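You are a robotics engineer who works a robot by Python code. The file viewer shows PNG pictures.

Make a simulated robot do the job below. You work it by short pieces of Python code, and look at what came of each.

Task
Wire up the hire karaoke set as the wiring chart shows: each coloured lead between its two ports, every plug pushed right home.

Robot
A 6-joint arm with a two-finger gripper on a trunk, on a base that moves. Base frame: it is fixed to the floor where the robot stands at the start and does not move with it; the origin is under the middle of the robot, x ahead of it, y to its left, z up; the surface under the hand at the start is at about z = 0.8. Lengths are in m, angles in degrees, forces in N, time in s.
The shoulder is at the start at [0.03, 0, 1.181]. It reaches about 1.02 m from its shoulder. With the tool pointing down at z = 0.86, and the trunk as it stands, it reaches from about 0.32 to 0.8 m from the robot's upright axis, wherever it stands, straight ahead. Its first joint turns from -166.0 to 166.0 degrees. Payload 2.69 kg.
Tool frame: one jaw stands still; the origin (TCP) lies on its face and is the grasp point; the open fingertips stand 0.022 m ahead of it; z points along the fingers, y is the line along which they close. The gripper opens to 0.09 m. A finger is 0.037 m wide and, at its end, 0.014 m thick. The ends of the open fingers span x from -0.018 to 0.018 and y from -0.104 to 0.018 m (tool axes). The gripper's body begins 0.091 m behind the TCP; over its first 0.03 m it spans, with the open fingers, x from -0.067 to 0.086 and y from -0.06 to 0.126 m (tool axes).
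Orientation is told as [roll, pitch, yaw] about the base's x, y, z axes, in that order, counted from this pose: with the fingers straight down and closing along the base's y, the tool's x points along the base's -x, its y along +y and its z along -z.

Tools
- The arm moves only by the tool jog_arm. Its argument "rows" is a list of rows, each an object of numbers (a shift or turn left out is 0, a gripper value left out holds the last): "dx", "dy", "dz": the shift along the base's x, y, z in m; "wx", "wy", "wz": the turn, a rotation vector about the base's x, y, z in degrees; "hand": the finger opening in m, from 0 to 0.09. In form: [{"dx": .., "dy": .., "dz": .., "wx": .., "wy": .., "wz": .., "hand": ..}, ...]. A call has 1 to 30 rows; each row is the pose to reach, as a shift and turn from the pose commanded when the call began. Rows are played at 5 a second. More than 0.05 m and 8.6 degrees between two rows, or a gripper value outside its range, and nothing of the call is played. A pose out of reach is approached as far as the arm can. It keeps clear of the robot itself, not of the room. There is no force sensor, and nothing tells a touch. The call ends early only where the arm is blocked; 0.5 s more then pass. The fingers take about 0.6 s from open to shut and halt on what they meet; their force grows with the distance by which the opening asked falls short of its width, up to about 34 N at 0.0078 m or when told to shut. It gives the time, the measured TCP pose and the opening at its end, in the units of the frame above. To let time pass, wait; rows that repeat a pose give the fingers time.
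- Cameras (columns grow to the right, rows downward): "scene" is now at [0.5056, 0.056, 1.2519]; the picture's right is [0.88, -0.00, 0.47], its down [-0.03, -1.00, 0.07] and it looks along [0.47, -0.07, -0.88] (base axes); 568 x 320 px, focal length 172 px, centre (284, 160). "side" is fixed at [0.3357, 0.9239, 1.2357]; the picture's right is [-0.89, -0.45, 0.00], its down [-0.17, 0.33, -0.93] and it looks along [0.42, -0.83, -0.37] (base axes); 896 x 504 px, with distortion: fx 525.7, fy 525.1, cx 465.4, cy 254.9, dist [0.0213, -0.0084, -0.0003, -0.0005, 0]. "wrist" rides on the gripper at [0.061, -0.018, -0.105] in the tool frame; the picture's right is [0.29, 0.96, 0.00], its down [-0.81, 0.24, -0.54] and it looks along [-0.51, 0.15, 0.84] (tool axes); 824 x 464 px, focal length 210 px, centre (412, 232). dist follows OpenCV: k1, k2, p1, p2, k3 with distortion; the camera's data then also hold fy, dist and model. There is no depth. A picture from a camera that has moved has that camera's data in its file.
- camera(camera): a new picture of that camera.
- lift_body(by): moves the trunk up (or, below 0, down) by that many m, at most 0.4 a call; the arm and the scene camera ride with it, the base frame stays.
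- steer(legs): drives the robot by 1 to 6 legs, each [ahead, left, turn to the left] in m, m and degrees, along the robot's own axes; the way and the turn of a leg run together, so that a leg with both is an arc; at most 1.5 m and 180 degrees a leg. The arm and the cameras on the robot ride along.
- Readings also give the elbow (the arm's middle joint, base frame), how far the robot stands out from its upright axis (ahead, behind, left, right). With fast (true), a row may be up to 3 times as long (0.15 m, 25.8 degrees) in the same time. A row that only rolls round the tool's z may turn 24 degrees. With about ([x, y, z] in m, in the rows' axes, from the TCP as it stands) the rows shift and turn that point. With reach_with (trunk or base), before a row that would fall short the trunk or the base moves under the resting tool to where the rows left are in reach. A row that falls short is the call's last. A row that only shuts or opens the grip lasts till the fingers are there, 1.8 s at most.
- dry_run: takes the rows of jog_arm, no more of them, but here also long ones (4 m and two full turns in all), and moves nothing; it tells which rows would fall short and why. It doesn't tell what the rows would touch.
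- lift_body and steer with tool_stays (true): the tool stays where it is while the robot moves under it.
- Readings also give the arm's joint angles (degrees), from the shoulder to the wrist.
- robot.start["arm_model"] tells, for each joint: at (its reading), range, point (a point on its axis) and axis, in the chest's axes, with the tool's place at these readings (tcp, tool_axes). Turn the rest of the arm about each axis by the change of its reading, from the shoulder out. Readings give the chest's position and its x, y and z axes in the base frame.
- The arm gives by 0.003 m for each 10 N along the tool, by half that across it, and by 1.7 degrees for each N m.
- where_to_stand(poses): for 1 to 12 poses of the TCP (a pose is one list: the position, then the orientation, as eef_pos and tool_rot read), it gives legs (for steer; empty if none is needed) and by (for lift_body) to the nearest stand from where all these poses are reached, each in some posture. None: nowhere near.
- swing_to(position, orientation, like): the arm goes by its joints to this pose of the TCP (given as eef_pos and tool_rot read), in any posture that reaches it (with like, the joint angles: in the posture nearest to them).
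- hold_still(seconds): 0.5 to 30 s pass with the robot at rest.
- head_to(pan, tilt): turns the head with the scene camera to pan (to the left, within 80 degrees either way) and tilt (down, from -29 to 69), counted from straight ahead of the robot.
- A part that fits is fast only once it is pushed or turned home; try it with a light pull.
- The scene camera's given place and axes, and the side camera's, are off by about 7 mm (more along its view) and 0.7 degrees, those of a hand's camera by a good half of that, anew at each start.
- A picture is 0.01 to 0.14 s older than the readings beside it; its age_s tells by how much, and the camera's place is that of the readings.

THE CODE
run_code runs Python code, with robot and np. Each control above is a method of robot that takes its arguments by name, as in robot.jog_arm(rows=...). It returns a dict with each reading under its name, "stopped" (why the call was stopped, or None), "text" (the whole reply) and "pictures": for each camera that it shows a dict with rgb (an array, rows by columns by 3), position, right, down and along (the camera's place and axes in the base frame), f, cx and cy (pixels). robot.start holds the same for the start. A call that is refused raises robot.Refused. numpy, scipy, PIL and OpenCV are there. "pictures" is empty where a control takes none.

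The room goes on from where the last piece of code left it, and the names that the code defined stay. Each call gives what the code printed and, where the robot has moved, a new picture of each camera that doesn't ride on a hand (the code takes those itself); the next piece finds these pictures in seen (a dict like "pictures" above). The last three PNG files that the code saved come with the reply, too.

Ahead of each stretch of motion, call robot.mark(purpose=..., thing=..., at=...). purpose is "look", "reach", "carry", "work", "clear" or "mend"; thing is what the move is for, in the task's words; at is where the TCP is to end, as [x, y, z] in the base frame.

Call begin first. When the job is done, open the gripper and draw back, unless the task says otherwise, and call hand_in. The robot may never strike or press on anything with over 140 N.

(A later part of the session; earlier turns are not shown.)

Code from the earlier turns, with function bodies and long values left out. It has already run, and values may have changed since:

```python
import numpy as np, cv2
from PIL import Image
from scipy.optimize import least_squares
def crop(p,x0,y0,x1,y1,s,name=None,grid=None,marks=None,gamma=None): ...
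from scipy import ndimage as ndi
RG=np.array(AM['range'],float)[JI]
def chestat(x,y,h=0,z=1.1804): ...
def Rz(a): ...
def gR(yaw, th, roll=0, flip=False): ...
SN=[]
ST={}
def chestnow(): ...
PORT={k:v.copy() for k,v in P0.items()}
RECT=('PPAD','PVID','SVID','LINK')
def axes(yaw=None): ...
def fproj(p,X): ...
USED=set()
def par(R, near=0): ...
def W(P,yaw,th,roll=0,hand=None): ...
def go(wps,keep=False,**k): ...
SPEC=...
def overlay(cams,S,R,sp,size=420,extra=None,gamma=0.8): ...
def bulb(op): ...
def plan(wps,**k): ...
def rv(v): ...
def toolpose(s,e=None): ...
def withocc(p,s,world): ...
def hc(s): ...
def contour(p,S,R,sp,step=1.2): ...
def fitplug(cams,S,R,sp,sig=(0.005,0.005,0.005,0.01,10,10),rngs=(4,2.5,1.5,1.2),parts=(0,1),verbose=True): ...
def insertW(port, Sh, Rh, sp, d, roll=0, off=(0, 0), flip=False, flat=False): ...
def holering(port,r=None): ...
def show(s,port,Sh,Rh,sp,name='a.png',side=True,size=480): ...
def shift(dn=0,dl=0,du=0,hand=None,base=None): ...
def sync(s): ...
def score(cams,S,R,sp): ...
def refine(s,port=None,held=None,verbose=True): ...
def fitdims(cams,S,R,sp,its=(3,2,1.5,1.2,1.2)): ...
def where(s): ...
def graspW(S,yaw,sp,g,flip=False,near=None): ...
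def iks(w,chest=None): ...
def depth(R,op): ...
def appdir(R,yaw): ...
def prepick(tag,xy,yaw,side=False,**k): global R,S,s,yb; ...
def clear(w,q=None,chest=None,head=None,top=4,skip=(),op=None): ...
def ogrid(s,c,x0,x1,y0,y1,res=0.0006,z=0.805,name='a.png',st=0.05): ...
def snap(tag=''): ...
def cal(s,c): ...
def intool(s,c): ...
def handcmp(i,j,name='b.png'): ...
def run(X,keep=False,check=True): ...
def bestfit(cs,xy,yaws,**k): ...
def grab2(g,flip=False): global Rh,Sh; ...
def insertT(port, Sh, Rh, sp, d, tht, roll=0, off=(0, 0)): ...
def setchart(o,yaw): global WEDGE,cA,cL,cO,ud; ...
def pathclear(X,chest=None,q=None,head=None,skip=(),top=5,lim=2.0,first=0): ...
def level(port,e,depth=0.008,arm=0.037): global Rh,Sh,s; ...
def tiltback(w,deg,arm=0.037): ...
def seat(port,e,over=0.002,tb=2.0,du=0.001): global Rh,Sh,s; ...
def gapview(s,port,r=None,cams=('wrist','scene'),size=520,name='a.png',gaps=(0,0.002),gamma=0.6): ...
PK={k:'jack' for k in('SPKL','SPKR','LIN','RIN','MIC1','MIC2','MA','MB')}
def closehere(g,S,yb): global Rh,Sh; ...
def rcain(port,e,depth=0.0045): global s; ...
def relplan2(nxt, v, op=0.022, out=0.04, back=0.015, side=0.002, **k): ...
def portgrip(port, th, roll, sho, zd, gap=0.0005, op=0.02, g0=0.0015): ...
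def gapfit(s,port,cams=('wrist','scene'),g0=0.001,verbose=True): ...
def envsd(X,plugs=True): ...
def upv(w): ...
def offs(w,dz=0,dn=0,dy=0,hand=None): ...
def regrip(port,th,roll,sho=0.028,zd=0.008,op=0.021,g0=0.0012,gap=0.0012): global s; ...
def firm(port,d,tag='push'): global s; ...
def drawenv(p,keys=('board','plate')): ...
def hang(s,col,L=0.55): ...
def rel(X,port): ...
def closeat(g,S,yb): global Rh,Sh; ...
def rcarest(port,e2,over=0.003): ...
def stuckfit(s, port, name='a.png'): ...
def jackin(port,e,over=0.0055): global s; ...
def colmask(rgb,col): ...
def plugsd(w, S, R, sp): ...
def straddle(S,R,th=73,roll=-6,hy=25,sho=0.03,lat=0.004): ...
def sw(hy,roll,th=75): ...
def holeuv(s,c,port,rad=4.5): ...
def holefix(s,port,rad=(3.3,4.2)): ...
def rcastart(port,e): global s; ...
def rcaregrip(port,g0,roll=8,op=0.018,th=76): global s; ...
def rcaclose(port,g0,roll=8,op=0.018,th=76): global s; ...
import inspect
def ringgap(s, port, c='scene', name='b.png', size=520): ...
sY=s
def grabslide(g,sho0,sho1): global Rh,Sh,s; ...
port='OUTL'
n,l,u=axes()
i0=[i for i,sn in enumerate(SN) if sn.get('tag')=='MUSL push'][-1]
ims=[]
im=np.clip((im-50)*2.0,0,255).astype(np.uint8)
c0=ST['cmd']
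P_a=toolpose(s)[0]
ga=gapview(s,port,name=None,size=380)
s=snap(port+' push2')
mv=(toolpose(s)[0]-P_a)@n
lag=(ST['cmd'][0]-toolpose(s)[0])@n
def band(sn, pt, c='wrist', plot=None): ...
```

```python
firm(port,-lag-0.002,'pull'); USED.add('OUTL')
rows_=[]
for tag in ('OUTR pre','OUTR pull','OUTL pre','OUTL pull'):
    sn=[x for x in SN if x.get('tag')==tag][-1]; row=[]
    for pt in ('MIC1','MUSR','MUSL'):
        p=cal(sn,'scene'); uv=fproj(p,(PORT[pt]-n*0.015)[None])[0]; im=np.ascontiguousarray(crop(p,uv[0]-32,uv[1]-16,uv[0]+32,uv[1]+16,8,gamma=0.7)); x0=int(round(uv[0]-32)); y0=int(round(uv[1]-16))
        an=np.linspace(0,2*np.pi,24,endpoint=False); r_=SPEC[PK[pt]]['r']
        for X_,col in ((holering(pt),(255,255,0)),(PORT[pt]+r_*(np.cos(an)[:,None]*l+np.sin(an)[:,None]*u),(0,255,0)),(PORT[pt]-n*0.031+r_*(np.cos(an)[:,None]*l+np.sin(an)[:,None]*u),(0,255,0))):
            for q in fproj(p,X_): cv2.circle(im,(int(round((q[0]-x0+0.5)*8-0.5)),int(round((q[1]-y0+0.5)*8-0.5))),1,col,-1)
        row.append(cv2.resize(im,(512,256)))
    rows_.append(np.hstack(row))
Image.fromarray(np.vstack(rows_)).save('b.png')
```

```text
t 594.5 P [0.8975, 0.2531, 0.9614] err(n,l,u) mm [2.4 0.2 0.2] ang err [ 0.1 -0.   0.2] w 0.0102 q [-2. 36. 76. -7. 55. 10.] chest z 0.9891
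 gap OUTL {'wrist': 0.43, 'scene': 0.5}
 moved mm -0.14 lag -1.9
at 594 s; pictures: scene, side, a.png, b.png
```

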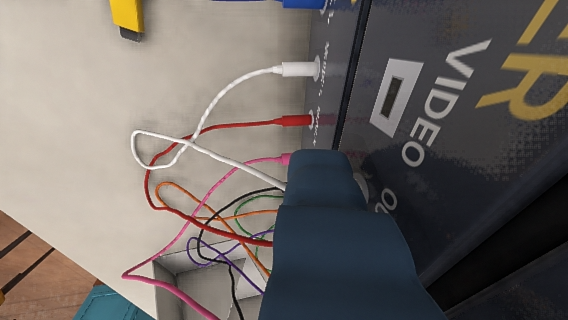

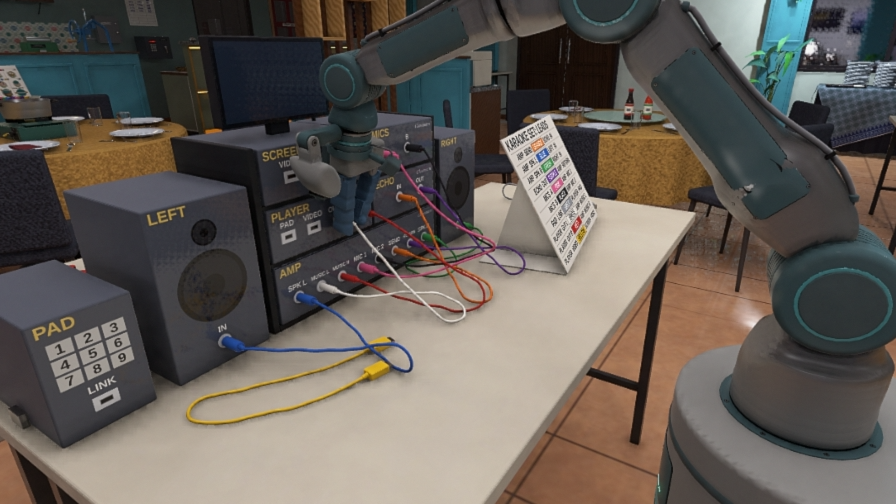

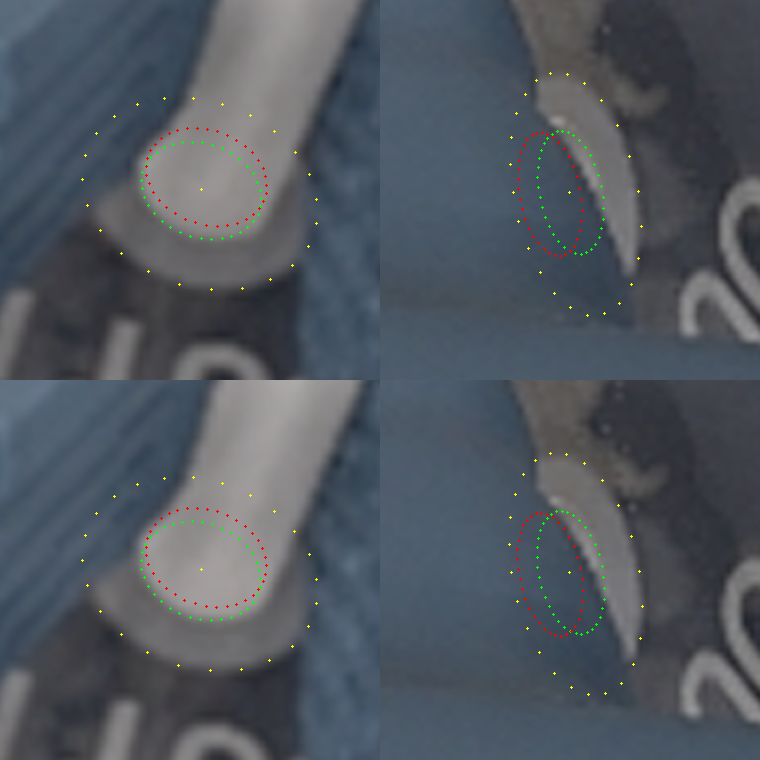

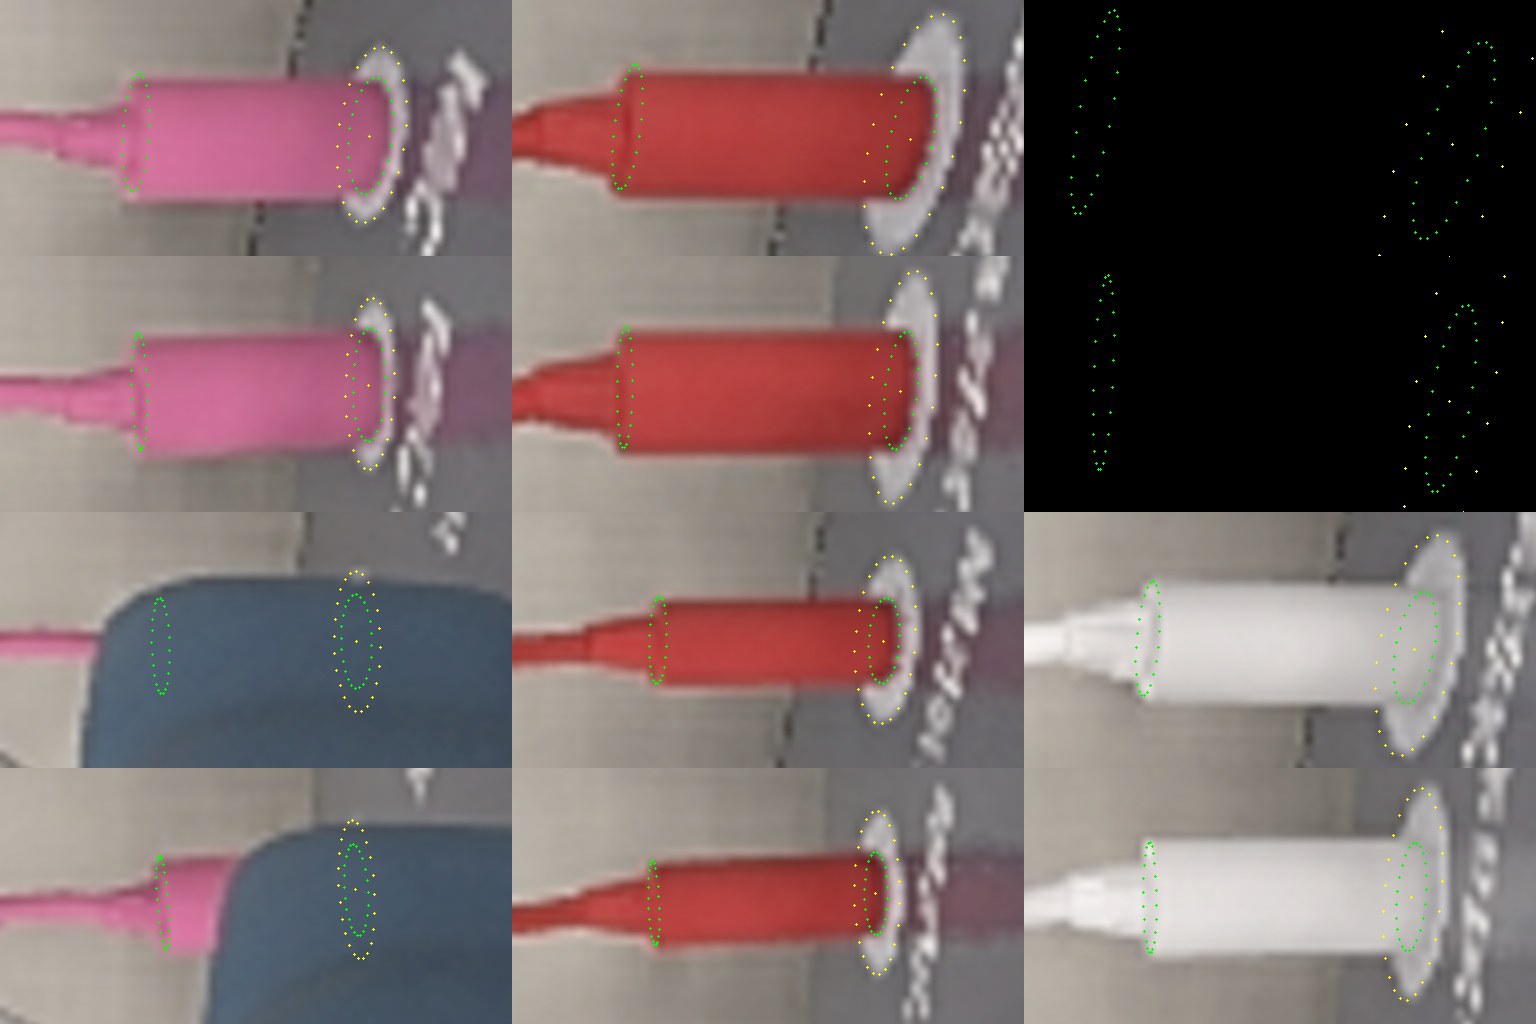

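```python
for op in (0.008,0.012,0.016,0.018,0.022,0.026,0.03): print(op,np.round(bulb(op),4),[np.round(np.array(depth(gR(0,76,r_),op))*1000,1) for r_ in (0,-8,-14)])
sp=SPEC['hdmi']; sh=[x for x in SN if x.get('tag')=='white2 held'][-1]; s1=[x for x in SN if x.get('tag')=='white1 pre'][-1]; s2=[x for x in SN if x.get('tag')=='MUSL astride'][-1]
cs1=[withocc(cal(sY,'scene'),sY,True),withocc(cal(sh,'scene'),sh,True),withocc(cal(s1,'wrist'),s1,True),withocc(cal(s2,'scene'),s2,True)]
SY1,RY1=bestfit(cs1,(0.763,0.338),(-100,-108,-115),ds=(-0.004,0,0.004),zs=0.001,ps=1)
cs2=[withocc(cal(sY,'scene'),sY,True),withocc(cal(sh,'scene'),sh,True),withocc(cal(sY,'wrist'),sY,True),withocc(cal(sh,'wrist'),sh,True)]
SY2,RY2=bestfit(cs2,(0.726,0.395),(-100,-108,-115),ds=(-0.004,0,0.004),zs=0.001,ps=1)
Image.fromarray(np.vstack([overlay(cs1,SY1,RY1,sp,380),overlay(cs2,SY2,RY2,sp,380)])).save('a.png')
```

```text
0.008 [-0.0192  0.002 ] [array([25.7, 16.2]), array([25.5, 18.9]), array([24.9, 20.7])]
0.012 [-0.0228  0.0028] [array([25.7, 17. ]), array([25.5, 20.2]), array([24.9, 22.4])]
0.016 [-0.0265  0.0035] [array([25.7, 17.7]), array([25.5, 21.3]), array([24.9, 23.9])]
0.018 [-0.0283  0.0038] [array([25.7, 18. ]), array([25.5, 21.9]), array([24.9, 24.6])]
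0.022 [-0.0319  0.0043] [array([25.7, 18.5]), array([25.5, 22.8]), array([24.9, 25.9])]
0.026 [-0.0356  0.0046] [array([25.7, 18.8]), array([25.5, 23.6]), array([24.9, 27.1])]
0.03 [-0.0393  0.0048] [array([25.7, 18.9]), array([25.5, 24.3]), array([24.9, 28.2])]
 plug [0.7627 0.3404 0.8057] yaw -111.4 pitch -1.4 [24.6, 24.3, 24.2, 21.9, 21.3]
 plug [0.726  0.3954 0.804 ] yaw -107.7 pitch -10.8 [19.4, 18.6, 17.4, 17.2, 17.1]
at 594 s; pictures: a.png
```

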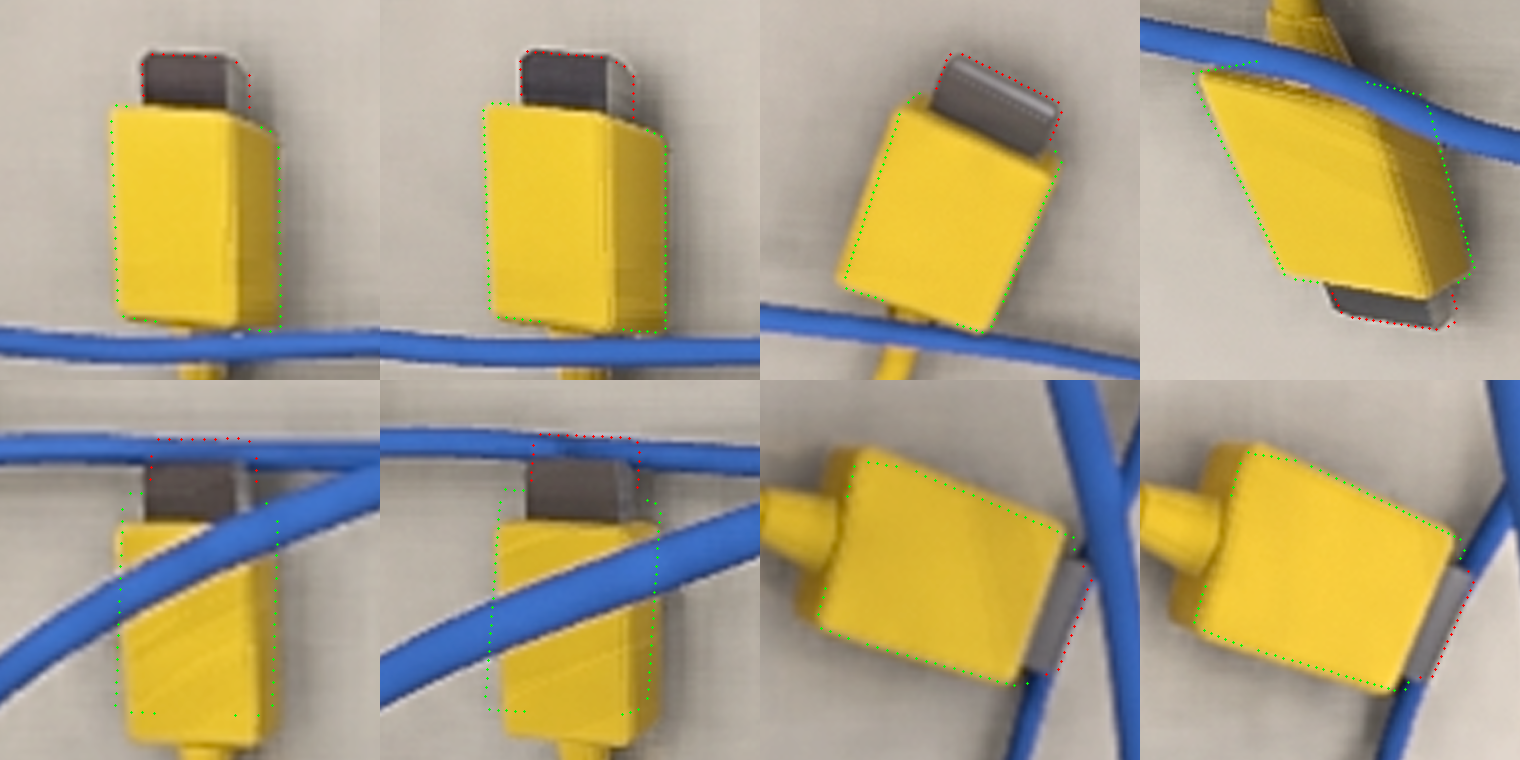

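```python
SY2,RY2=bestfit(cs2,(0.7275,0.401),(-104,-108,-112),ds=(-0.002,0,0.002),zs=0.0005,ps=1)
print('Y2 pairs')
for cs_ in ([cs2[0],cs2[2]],[cs2[1],cs2[3]]):
    Sx,Rx,spx=fitdims(cs_,SY2,RY2,sp)
Sx2,Rx2,spx2=fitdims(cs2,SY2,RY2,sp)
print('Y1'); cs1b=cs1[:2]+[withocc(cal(sY,'wrist'),sY,True),cs1[2]]
Sx1,Rx1,spx1=fitdims(cs1b,SY1,RY1,sp)
Image.fromarray(np.vstack([overlay(cs1b,Sx1,Rx1,spx1,380),overlay(cs2,Sx2,Rx2,spx2,380)])).save('a.png')
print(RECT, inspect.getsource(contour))
```

```text
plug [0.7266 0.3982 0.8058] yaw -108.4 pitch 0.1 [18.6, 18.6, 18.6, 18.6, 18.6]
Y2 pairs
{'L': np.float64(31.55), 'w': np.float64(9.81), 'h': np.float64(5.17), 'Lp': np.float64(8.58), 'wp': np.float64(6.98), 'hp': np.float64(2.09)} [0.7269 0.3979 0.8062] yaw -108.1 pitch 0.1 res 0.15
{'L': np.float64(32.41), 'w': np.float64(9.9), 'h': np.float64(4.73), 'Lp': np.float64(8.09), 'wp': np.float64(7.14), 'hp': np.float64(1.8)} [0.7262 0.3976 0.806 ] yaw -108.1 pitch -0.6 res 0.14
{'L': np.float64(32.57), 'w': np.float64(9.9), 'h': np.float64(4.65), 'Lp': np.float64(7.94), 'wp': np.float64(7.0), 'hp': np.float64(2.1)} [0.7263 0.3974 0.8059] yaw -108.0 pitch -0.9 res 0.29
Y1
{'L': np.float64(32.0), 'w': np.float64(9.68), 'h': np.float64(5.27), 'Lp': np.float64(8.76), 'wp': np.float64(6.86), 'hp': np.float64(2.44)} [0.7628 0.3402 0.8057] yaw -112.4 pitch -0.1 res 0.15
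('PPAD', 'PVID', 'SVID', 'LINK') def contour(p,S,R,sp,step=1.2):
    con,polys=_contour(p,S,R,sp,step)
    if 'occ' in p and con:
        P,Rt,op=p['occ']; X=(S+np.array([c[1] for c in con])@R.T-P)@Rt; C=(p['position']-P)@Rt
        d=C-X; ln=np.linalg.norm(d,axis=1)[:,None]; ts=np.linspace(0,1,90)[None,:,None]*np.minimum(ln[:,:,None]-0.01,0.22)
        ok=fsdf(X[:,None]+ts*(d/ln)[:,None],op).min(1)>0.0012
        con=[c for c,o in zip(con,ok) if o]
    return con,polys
at 594 s; pictures: a.png
```

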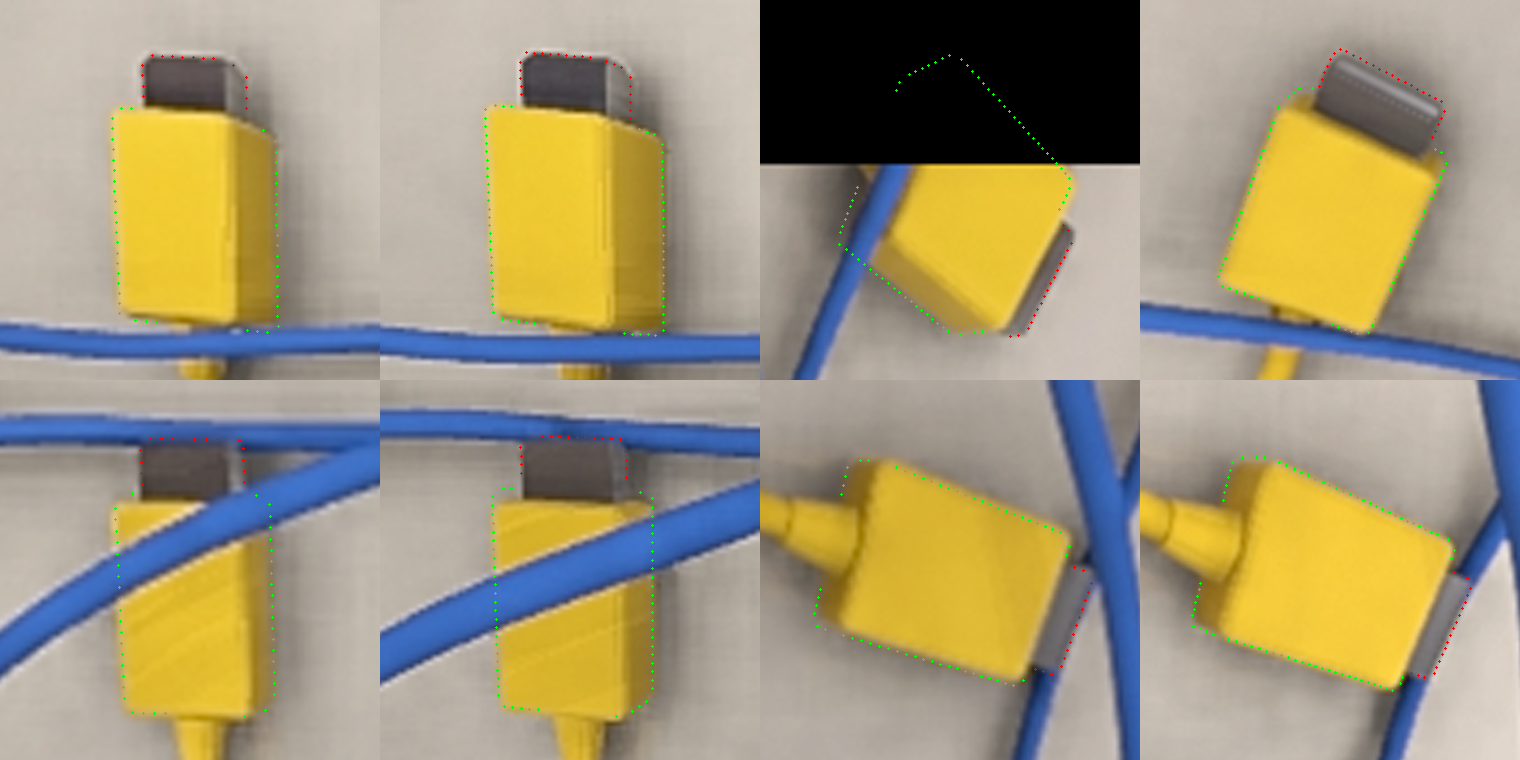

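```python
SPEC['hdmi'].update(L=0.0315,w=0.00975,h=0.0052,Lp=0.0087,wp=0.007,hp=0.0022); sp=SPEC['hdmi']
a=ogrid(sY,'scene',0.6,0.95,0.28,0.66,res=0.0005,z=0.805,name=None); b=ogrid(sY,'wrist',0.6,0.95,0.28,0.66,res=0.0005,z=0.805,name=None)
Image.fromarray(np.hstack([a,b])).save('a.png'); ogrid(s,'side',0.42,1.05,0.15,0.95,res=0.0008,z=0.803,name='b.png'); crop(cal(s,'side'),170,270,450,440,5,'c.png',grid=20)
```

```text
at 594 s; pictures: a.png, b.png, c.png
```

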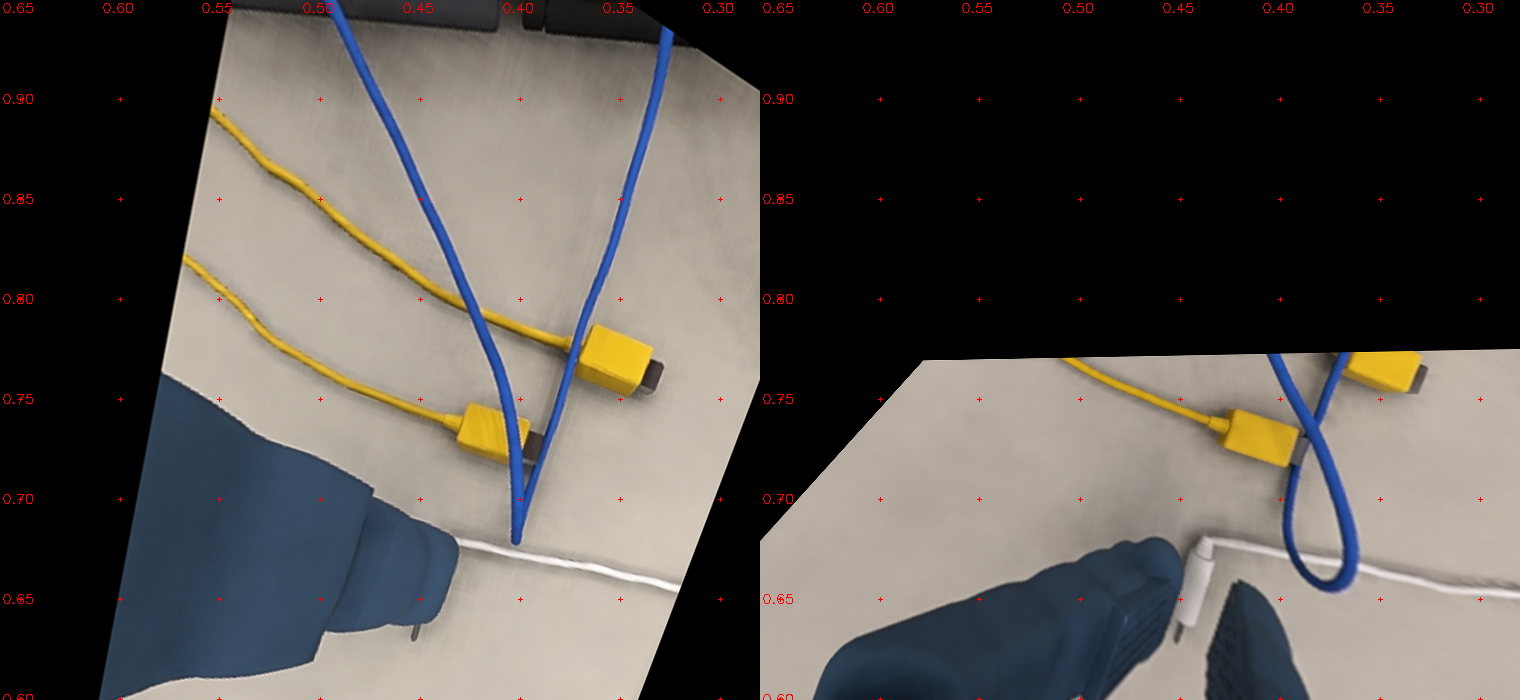

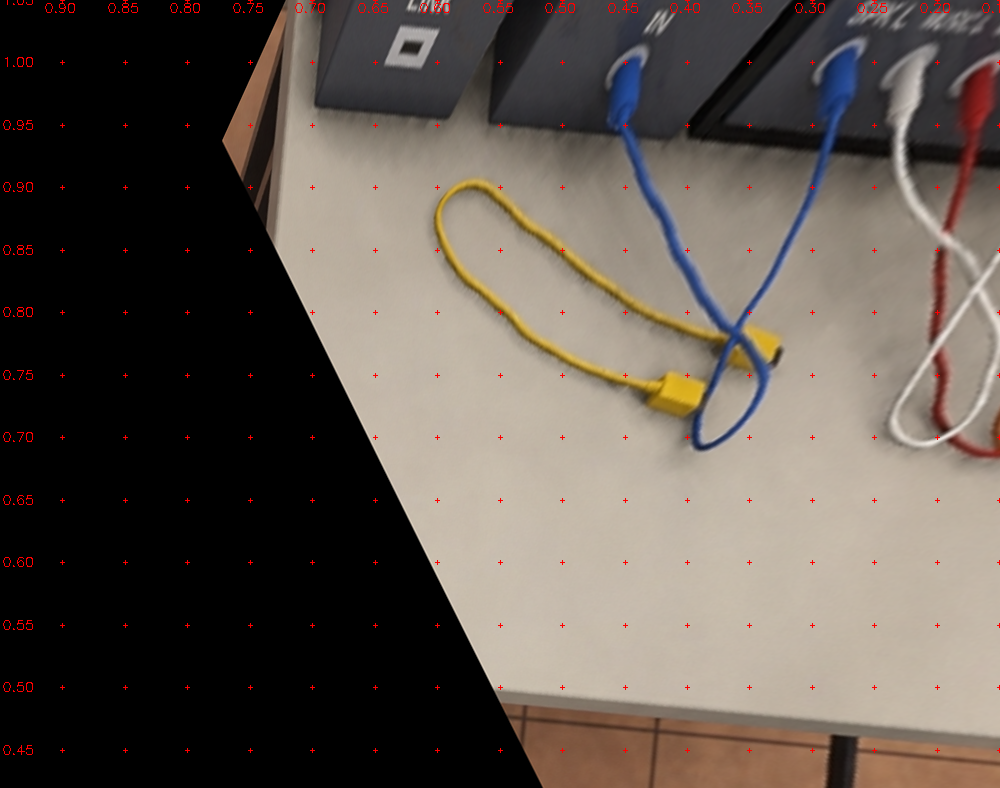

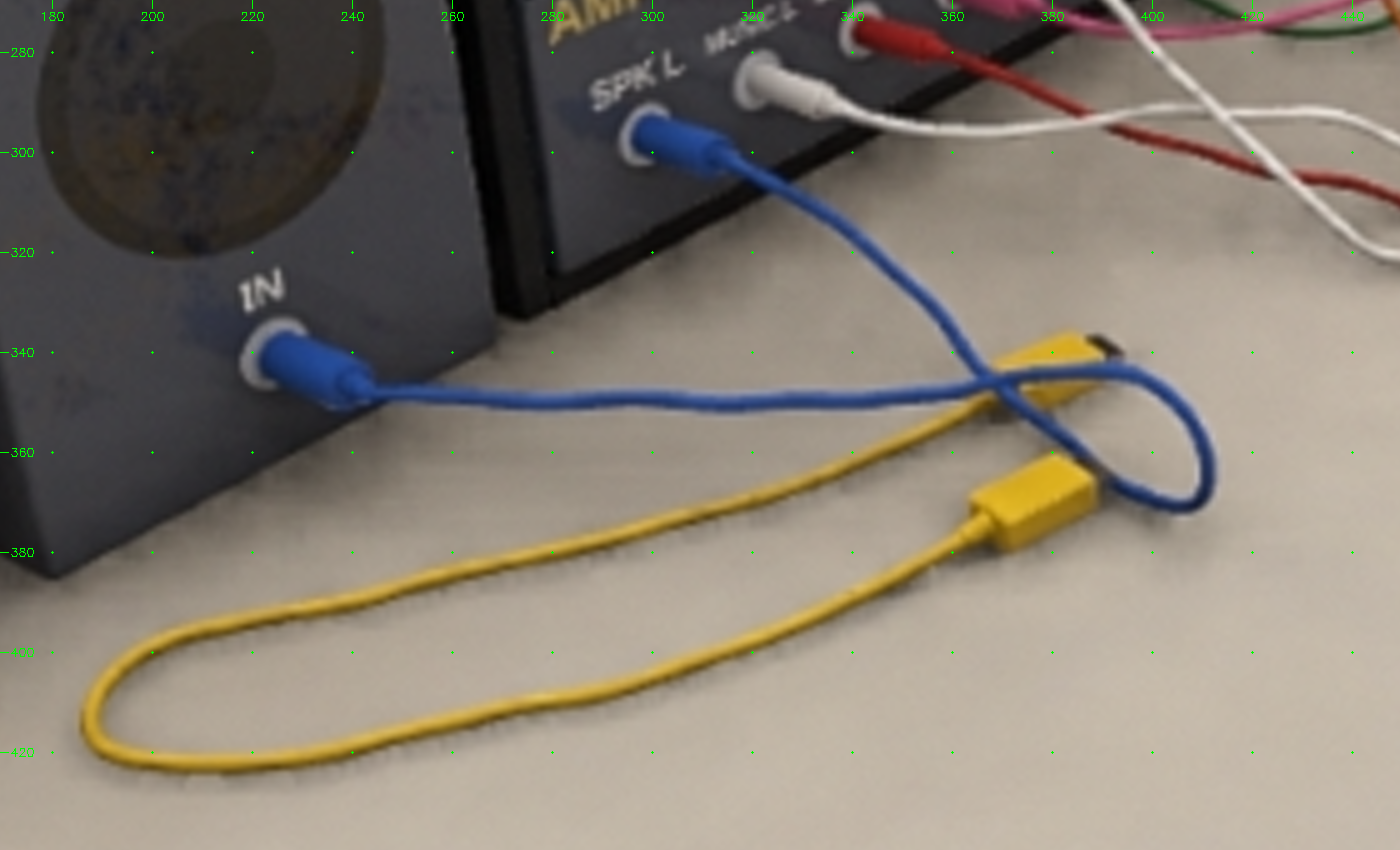

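```python
GF=dict(th=77,roll=-14,op=0.027,sho=0.025,shut=0.009,press=0.001)
S,R=Sx2.copy(),Rx2.copy(); S=np.array([0.7267,0.398,0.8056]); yb=-108.2
A,G,R_=graspW(S,yb,sp,GF,near=-100); print(A.round(4),G.round(4)); 
pw=A.copy(); pw[:3]+=appdir(R_,yb)*0.04-axes(yb)[0]*0.016; print(pw.round(3))
nx=[W([0.80,0.31,1.01],-20,80,0,0.024),W([0.75,0.43,0.96],-75,80,-8,0.027),W(pw[:3]+[-0.004,0.008,0.025],-104,77,-14,0.027),pw]
X=relplan2(nx,[0.2,0.22,0.15,0.1],op=0.02,out=0.035,back=0.02,w=55); print(pathclear(X,first=4))
Shn=R_.T@(S-G[:3]); Rhn=R_.T@Rz(yb); print(Shn)
for pt in ('PVID','PPAD','SVID'):
    w=insertW(pt,Shn,Rhn,sp,sp['Lp'],flat=True); print(pt,w.round(3),clear(w,op=0.02),clear(w,op=0.028))
ch=chestnow(); print(ch)
```

```text
[   0.7413    0.4195    0.8275 -108.2      77.      -14.        0.027 ] [   0.7412    0.4195    0.8237 -108.2      77.      -14.        0.027 ]
[   0.737    0.438    0.866 -108.2     77.     -14.       0.027]
rows 19 ok True qmin [-27.  22.  75. -25.  50.  10.] qmax [ -2.  36. 100.  -6.  59. 153.] step [ 3.  3.  4.  4.  1. 15.] end [-27.  32. 100. -25.  50. 153.] err 0.0
 clear [(6.6, 'fix', 'OUTL', 4), (12.9, 'mov', 'OUTL', 4), (15.9, 'fix', 'stack', 4), (16.4, 'teal', 'stack', 4), (19.5, 'mov', 'stack', 4)]
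True
[-0.0208 -0.0112  0.0211]
PVID [  0.904   0.307   0.974  -5.437  77.    -14.        nan] [(1.7, 'teal', 'stack'), (3.2, 'fix', 'stack'), (6.4, 'mov', 'stack'), (13.1, 'mov', 'OUTL')] [(1.7, 'teal', 'stack'), (3.2, 'fix', 'stack'), (6.2, 'mov', 'OUTL'), (6.3, 'mov', 'stack')]
PPAD [  0.909   0.36    0.974  -5.437  77.    -14.        nan] [(1.6, 'teal', 'stack'), (3.1, 'fix', 'stack'), (6.3, 'mov', 'stack'), (17.5, 'body', 'stack')] [(1.6, 'teal', 'stack'), (3.1, 'fix', 'stack'), (6.3, 'mov', 'stack'), (17.5, 'body', 'stack')]
SVID [  0.907   0.34    1.067  -5.437  77.    -14.        nan] [(3.2, 'fix', 'stack'), (6.3, 'mov', 'stack'), (51.7, 'teal', 'mon'), (54.0, 'body', 'stack')] [(3.2, 'fix', 'stack'), (6.3, 'mov', 'stack'), (51.7, 'teal', 'mon'), (54.0, 'body', 'stack')]
(array([0.1782, 0.2577, 0.9891]), array([[ 1.    ,  0.0059,  0.0037],
       [-0.0059,  1.    , -0.0003],
       [-0.0037,  0.0003,  1.    ]]))
at 594 s; pictures: none, as the robot has not moved
```

```python
GF.update(th=76,sho=0.0265); print(RG)
for z in (0.989,1.10,1.17):
    ch=chestat(0.178,0.2577,-0.3,z); print('chest',z)
    for w in (W([0.72,0.66,1.28],-70,65,0),W([0.72,0.66,1.28],-90,76,10),W([0.70,0.66,1.38],-60,60,10),W([0.60,0.52,1.39],-60,60,10),W([0.60,0.52,1.39],-85,76,10),W([0.62,0.2,1.05],-50,76,0),W([0.904,0.307,0.974],-5.4,76,-14),W([0.741,0.42,0.824],-108,76,-14)):
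        print('  ',w[:6],[q.round(0) for q in iks(w,ch)])
```

```text
[[-164.  164.]
 [ -84.  118.]
 [   2.  147.]
 [-164.  164.]
 [-115.  115.]
 [-172.  172.]]
chest 0.989
   [  0.72   0.66   1.28 -70.    65.     0.  ] []
   [  0.72   0.66   1.28 -90.    76.    10.  ] []
   [  0.7    0.66   1.38 -60.    60.    10.  ] []
   [  0.6    0.52   1.39 -60.    60.    10.  ] []
   [  0.6    0.52   1.39 -85.    76.    10.  ] []
   [  0.62   0.2    1.05 -50.    76.     0.  ] [array([  2.,  -3., 117., -12.,  57.,  54.])]
   [  0.904   0.307   0.974  -5.4    76.    -14.   ] [array([-0., 36., 74., 15., 55., -0.])]
   [   0.741    0.42     0.824 -108.      76.     -14.   ] [array([-25.,  36., 101., -28.,  46., 155.]), array([-25.,  36., 101., 152., -46., -25.])]
chest 1.1
   [  0.72   0.66   1.28 -70.    65.     0.  ] []
   [  0.72   0.66   1.28 -90.    76.    10.  ] []
   [  0.7    0.66   1.38 -60.    60.    10.  ] []
   [  0.6    0.52   1.39 -60.    60.    10.  ] []
   [  0.6    0.52   1.39 -85.    76.    10.  ] []
   [  0.62   0.2    1.05 -50.    76.     0.  ] [array([  2.,   5., 127., -16.,  40.,  60.]), array([   2.,    5.,  127.,  164.,  -40., -120.])]
   [  0.904   0.307   0.974  -5.4    76.    -14.   ] [array([-0., 43., 81., 18., 42., -5.])]
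   [   0.741    0.42     0.824 -108.      76.     -14.   ] [array([-25.,  47., 102., -35.,  36., 164.]), array([-25.,  47., 102., 145., -36., -16.])]
chest 1.17
   [  0.72   0.66   1.28 -70.    65.     0.  ] [array([-46.,  47.,  38., -23., 106., 112.]), array([ -46.,   47.,   38.,  157., -106.,  -68.])]
   [  0.72   0.66   1.28 -90.    76.    10.  ] []
   [  0.7    0.66   1.38 -60.    60.    10.  ] []
   [  0.6    0.52   1.39 -60.    60.    10.  ] [array([-47.,  17.,  72., -27., 107.,  99.]), array([ -47.,   17.,   72.,  153., -107.,  -81.])]
   [  0.6    0.52   1.39 -85.    76.    10.  ] [array([-37.,  19.,  66.,  -7., 111., 119.])]
   [  0.62   0.2    1.05 -50.    76.     0.  ] [array([  2.,  12., 132., -22.,  29.,  67.]), array([   2.,   12.,  131.,  158.,  -29., -113.])]
   [  0.904   0.307   0.974  -5.4    76.    -14.   ] [array([-0., 48., 83., 21., 35., -9.]), array([  -0.,   48.,   83., -159.,  -35.,  171.])]
   [   0.741    0.42     0.824 -108.      76.     -14.   ] [array([-25.,  55.,  99., -40.,  31., 171.]), array([-25.,  55.,  99., 140., -31., -10.])]
at 594 s; pictures: none, as the robot has not moved
```

```python
A,G,R_=graspW(S,yb,sp,GF,near=-100); pw=A.copy(); pw[:3]+=appdir(R_,yb)*0.04-axes(yb)[0]*0.016
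nx=[W([0.80,0.31,1.01],-20,80,0,0.024),W([0.75,0.43,0.96],-75,80,-8,0.027),W(pw[:3]+[-0.004,0.008,0.025],-104,76,-14,0.027),pw]
X=relplan2(nx,[0.2,0.22,0.15,0.1],op=0.02,out=0.035,back=0.02,w=55)
if pathclear(X,first=4):
    robot.mark(purpose='reach',thing='first plug of the yellow lead',at=[float(v) for v in pw[:3]])
    run(X); prepick('yellow1 pre',S[:2],yb,side=True,zs=0.0007,ps=1.0); Image.fromarray(s['wrist']['rgb']).save('c.png')
```

```text
rows 19 ok True qmin [-28.  22.  75. -26.  52.  10.] qmax [ -2.  36.  99.  -6.  59. 154.] step [ 3.  3.  4.  4.  1. 16.] end [-27.  33.  99. -26.  52. 154.] err 0.0
 clear [(6.7, 'fix', 'OUTL', 4), (12.9, 'mov', 'OUTL', 4), (16.0, 'fix', 'stack', 4), (16.5, 'teal', 'stack', 4), (19.6, 'mov', 'stack', 4)]
t 598.8 P [0.737, 0.44, 0.8649] err(n,l,u) mm [-0.6  0.8 -1.6] ang err [ 0.1 -0.1  0.2] w 0.0271 q [-27.  32.  99. -26.  52. 154.] chest z 0.9894
 plug [0.7266 0.3979 0.8051] yaw -107.3 pitch -1.4 scores [15.6, 15.6, 15.6, 15.5, 15.5]
at 599 s; pictures: scene, side, a.png, c.png
```

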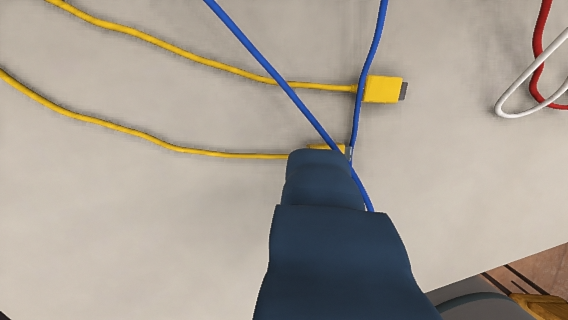

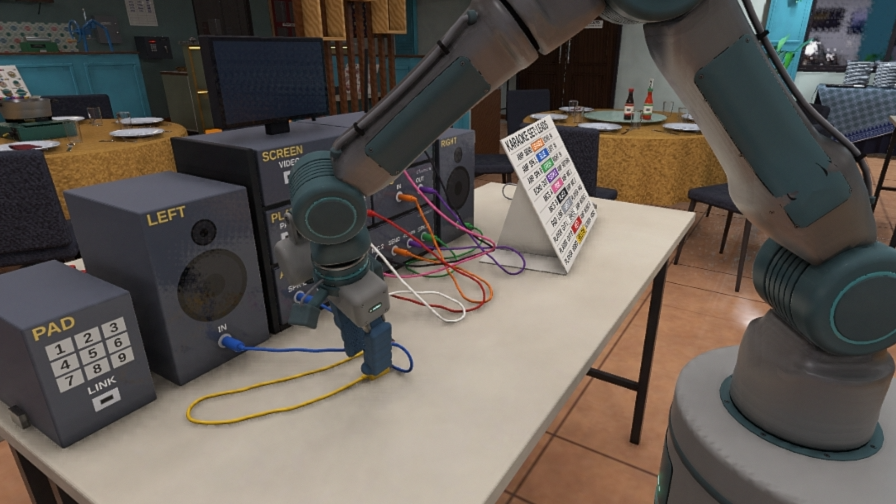

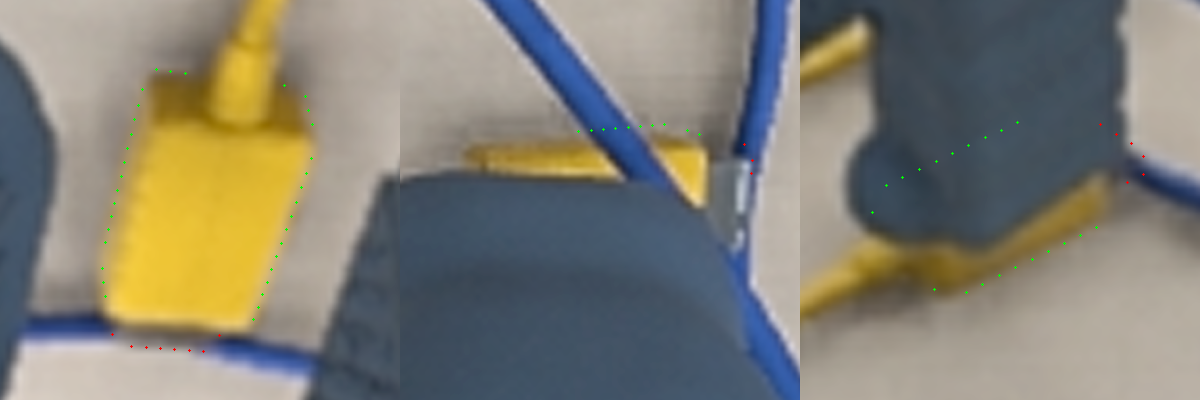

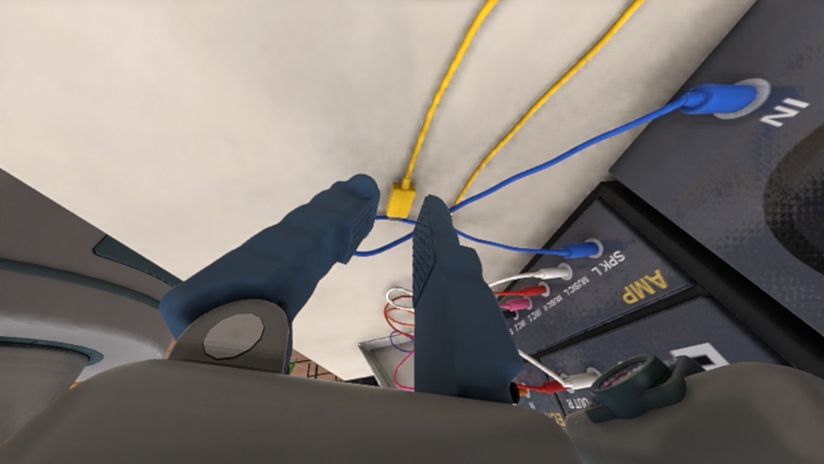

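```python
yb=-107.8; S=np.array([0.7266,0.3979,0.8056]); g=GF
sync(s); A,G,R_=graspW(S,yb,sp,g,near=ST['yaw']); a_=axes(yb)[0]
A0=A.copy(); A0[:3]+=appdir(R_,yb)*0.014-a_*0.011
X=plan([A0,A],v=[0.07,0.04],w=25,ta=0.3); X[:,6]=g['op']; rows=[A*0.5+G*0.5]
for h in (0.021,0.021,0.012,0.008,0.008):
    q=G.copy(); q[6]=h; rows.append(q)
r=run(np.vstack([X,rows]),keep=True); Sh=R_.T@(S-np.array(r['eef_pos'])); Rh=R_.T@Rz(yb)
s=snap('yellow1 held'); refine(s,verbose=False); where(s)
def inflat(s,S0,R0,sig=(0.003,0.002,0.002,5,5,5),rngs=(3,2,1.5,1.2),parts=(0,1),name='a.png',port=None,starts=((0,0),)):
    cams=hc(s); out=[]
    for dr,dz in starts:
        Sn,Rn=fitplug(cams,S0+[0,0,dz],R0@rv([np.radians(dr),0,0]),sp,sig=sig,rngs=rngs,parts=parts,verbose=False); out.append((score(cams,Sn,Rn,sp),Sn,Rn))
    out.sort(key=lambda b:-b[0]); Sn,Rn=out[0][1:]; w=par(Rz(0)@Rn.T)
    print(' in hand S',(Sn*1000).round(1),'tool for level plug (yaw,th,roll)',w.round(1),'scores',[(round(float(o[0]),1),round(par(o[2].T)[2],1)) for o in out])
    if name: show(s,port,Sn,Rn,sp,name=name,side=False,size=520)
    return Sn,Rn
Sh,Rh=inflat(s,Sh,Rh,starts=((0,0),(6,0),(-6,0),(12,0),(-12,0)))
```

```text
t 601.6 P [0.7417, 0.422, 0.8237] err(n,l,u) mm [ 0.2  1.  -0.2] ang err [ 0.1  0.1 -0.2] w 0.0183 q [-26.  35. 102. -28.  46. 155.] chest z 0.9894
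 tool [0.7413 0.422  0.8244] cmd [0.7414 0.421  0.8239] par [-107.6   75.9  -14.2] w 0.0183
 in hand S [-20.4 -10.7  21.1] tool for level plug (yaw,th,roll) [  0.2  72.  -11.5] scores [(18.2, np.float64(-11.5)), (18.0, np.float64(-12.6)), (18.0, np.float64(-13.1)), (17.9, np.float64(-13.9)), (17.8, np.float64(-12.1))]
at 602 s; pictures: scene, side, a.png
```

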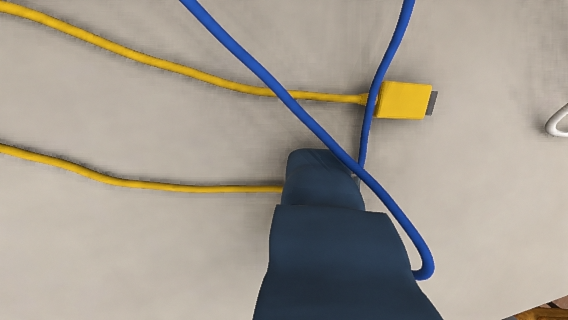

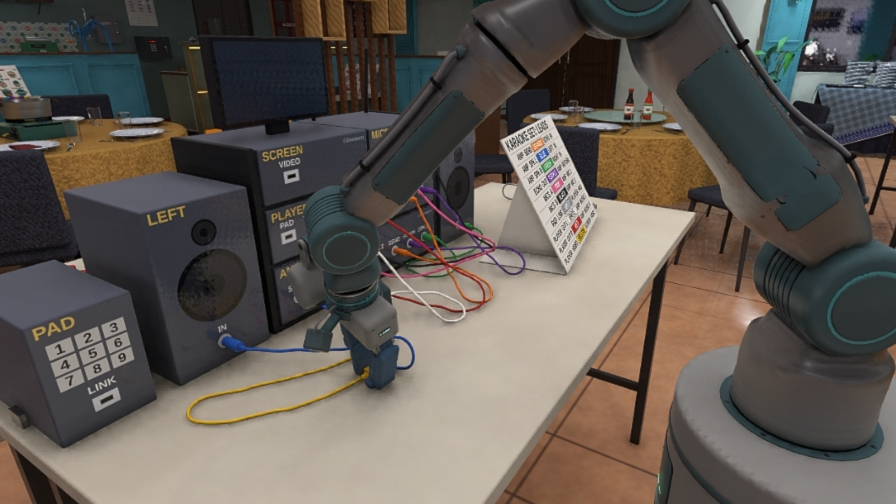

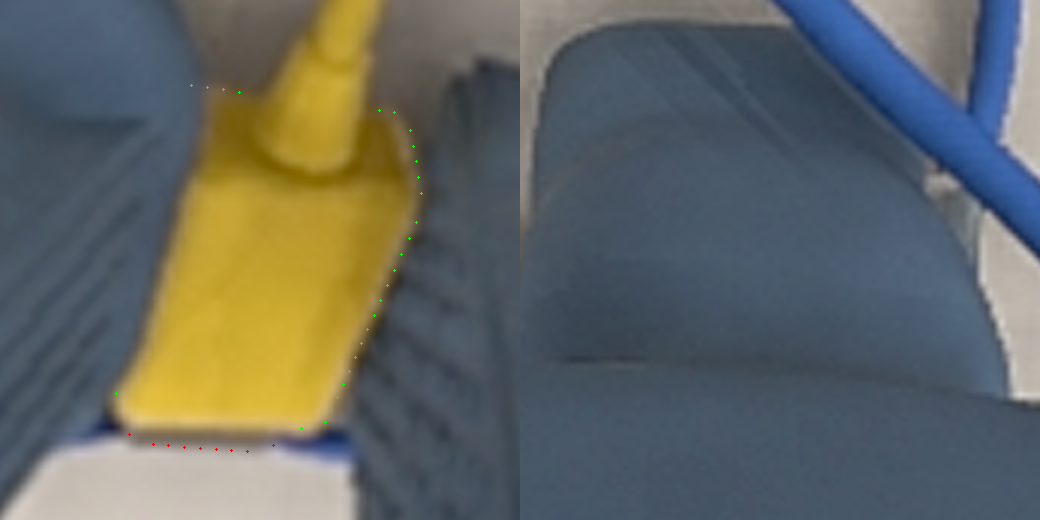

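```python
crop(cal(s,'wrist'),360,185,440,265,12,'a.png',grid=10)
```

```text
at 602 s; pictures: a.png
```

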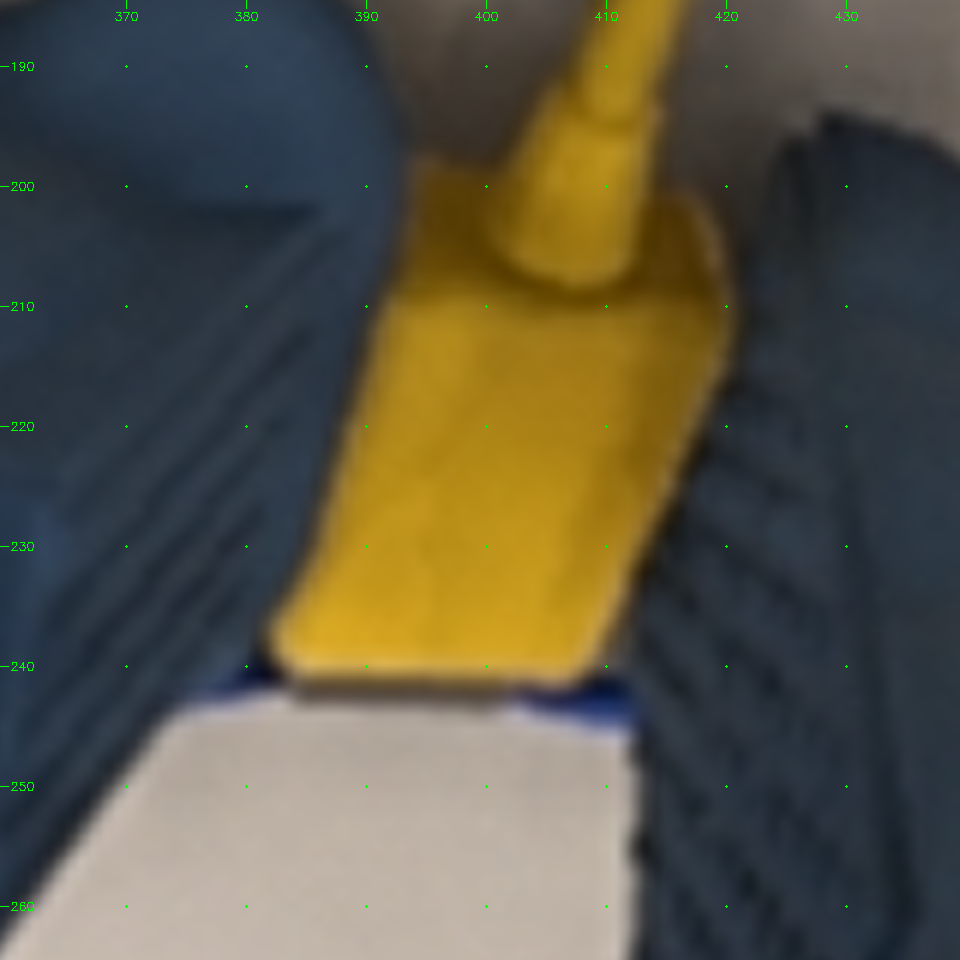

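```python
def flatsegs(sp,rr=0.0003):
    L,w,h,Lp,wp,hp=[sp[k] for k in('L','w','h','Lp','wp','hp')]; A=np.array
    return {'front':(A([-rr,-w+0.002,h-rr]),A([-rr,w-0.002,h-rr])),
            'left':(A([-L+0.003,w-rr,h-rr]),A([-0.002,w-rr,h-rr])),
            'right':(A([-0.007,-w+rr,h-rr]),A([-0.002,-w+rr,h-rr])),
            'rearL':(A([-L+rr,0.005,h-rr]),A([-L+rr,w-0.001,h-rr])),'rearR':(A([-L+rr,-w+0.002,h-rr]),A([-L+rr,-0.005,h-rr])),
            'botL':(A([-L+rr,0.0055,-h+rr]),A([-L+rr,w-0.001,-h+rr])),'botR':(A([-L+rr,-w+0.003,-h+rr]),A([-L+rr,-0.0045,-h+rr])),
            'rearside':(A([-L+rr,w-rr,-h+0.0015]),A([-L+rr,w-rr,h-0.002])),
            'tip':(A([Lp-rr,-wp+0.0015,hp-rr]),A([Lp-rr,wp-0.0015,hp-rr]))}
def flatfit(p,S0,R0,sp,sig=(0.002,0.002,0.001,6,3,3),use=None,rngs=(2.5,1.5,1.2),name=None,wts={}):
    img=p.setdefault('f32',p['rgb'].astype(np.float32)); segs=flatsegs(sp); x=np.zeros(6); sg=np.r_[sig[:3],np.radians(sig[3:])]
    pose=lambda x:(S0+R0@x[:3],R0@rv(x[3:6]))
    for rng in rngs:
        S,R=pose(x); ob=[]; ts=np.arange(-rng-1.5,rng+1.51,0.125)
        for k,(a,b) in segs.items():
            if use and k not in use: continue
            qa,qb=fproj(p,S+R@a),fproj(p,S+R@b); m=max(int(np.linalg.norm(qb-qa)/1.2),2); tg=(qb-qa)/np.linalg.norm(qb-qa); nn=np.array([-tg[1],tg[0]])
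            for f in np.linspace(0,1,m):
                M=a*(1-f)+b*f; q=fproj(p,S+R@M); xy=(q+ts[:,None]*nn)[None]+np.array([-0.5,0,0.5])[:,None,None]*tg
                pr=np.stack([ndi.map_coordinates(img[...,c],[xy[...,1],xy[...,0]],order=1,mode='nearest') for c in range(3)],-1).mean(0)
                d=ndi.gaussian_filter1d(pr,3,axis=0,order=1)*8; g=np.linalg.norm(d,axis=1)/(pr.mean(1)+60)**0.5
                gg=g*np.exp(-0.5*(ts/rng)**2); gg[abs(ts)>rng]=0; i=gg.argmax()
                while 0<i<len(g)-1 and max(g[i-1],g[i+1])>g[i]: i+=1 if g[i+1]>g[i-1] else -1
                if i<2 or i>len(g)-3 or g[i]<0.5 or abs(ts[i])>rng: continue
                ob.append((k,M,q+ts[i]*nn,nn,min(g[i]/2.0,1)*wts.get(k,1)))
        M=np.array([o[1] for o in ob]); Q=np.array([o[2] for o in ob]); N=np.array([o[3] for o in ob]); Wt=np.array([o[4] for o in ob]); ks=sorted(set(o[0] for o in ob)); ki=np.array([ks.index(o[0]) for o in ob])
        def f(z):
            S,R=pose(z[:6]); return np.r_[z[:6]/sg,z[6:]/0.15,(((fproj(p,S+M@R.T)-Q)*N).sum(1)+z[6:][ki])*Wt/0.25]
        so=least_squares(f,np.r_[x,np.zeros(len(ks))],loss='soft_l1',x_scale=np.r_[sg,np.full(len(ks),0.15)]); x=so.x[:6]
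    S,R=pose(x); C=np.sqrt(np.diag(np.linalg.pinv(so.jac.T@so.jac))); er=((fproj(p,S+M@R.T)-Q)*N).sum(1)
    print(' flatfit d',(x[:3]*1000).round(2),np.degrees(x[3:]).round(1),'sig',(C[:3]*1000).round(2),np.degrees(C[3:6]).round(1),{k:(int((ki==i).sum()),round(float(er[ki==i].mean()),2)) for i,k in enumerate(ks)})
    c=fproj(p,S-R[:,0]*0.012); x0,y0=int(c[0])-32,int(c[1])-32; sc=9; im=np.ascontiguousarray(crop(p,x0,y0,x0+64,y0+64,sc,gamma=0.7)); T=lambda q:(int(round((q[0]-x0+0.5)*sc-0.5)),int(round((q[1]-y0+0.5)*sc-0.5)))
    for q in Q: cv2.circle(im,T(q),1,(255,0,0),-1)
    for k,(a,b) in segs.items(): cv2.line(im,T(fproj(p,S+R@a)),T(fproj(p,S+R@b)),(0,255,0),1)
    if name: Image.fromarray(im).save(name)
    return S,R,im
P_,R_=toolpose(s); Sh0=R_.T@(np.array([0.7266,0.3979,0.8052])-P_); Rh0=R_.T@Rz(-107.7); print(Sh0,par(Rh0.T))
p=intool(s,'wrist')
Sa,Ra,im1=flatfit(p,Sh0,Rh0,sp,sig=(0.002,0.002,0.0004,0.7,0.7,3)); print(Sa,par(Ra.T))
Sb,Rb,im2=flatfit(p,Sh0,Rh0,sp,sig=(0.002,0.002,0.002,8,5,3)); print(Sb,par(Rb.T))
Image.fromarray(np.hstack([im1,im2])).save('a.png')
```

```text
[-0.0225 -0.0112  0.0232] [  0.0505  75.9242 -14.2153]
 flatfit d [-0.38  1.41  0.16] [-0.7  0.7 -0.1] sig [0.48 0.27 0.41] [0.8 0.5 0.4] {'botL': (3, -0.34), 'botR': (2, 0.74), 'front': (8, -1.14), 'left': (22, 0.09), 'rearL': (3, 0.42), 'rearR': (3, -0.41), 'rearside': (6, -0.12), 'tip': (11, 0.16)}
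[-0.0221 -0.0098  0.0232] [  0.3355  75.1973 -14.9257]
 flatfit d [-5.65 -1.19  4.97] [0.6 3.5 0.8] sig [0.9  0.44 0.97] [0.7 0.8 0.5] {'botL': (3, -0.28), 'botR': (2, 0.27), 'front': (17, -0.54), 'left': (22, 0.17), 'rearL': (2, 0.19), 'rearR': (3, 0.15), 'rearside': (6, -0.04), 'right': (3, -0.36), 'tip': (12, 0.46)}
[-0.0182 -0.0112  0.0168] [  0.0699  72.3528 -13.5681]
at 602 s; pictures: a.png
```

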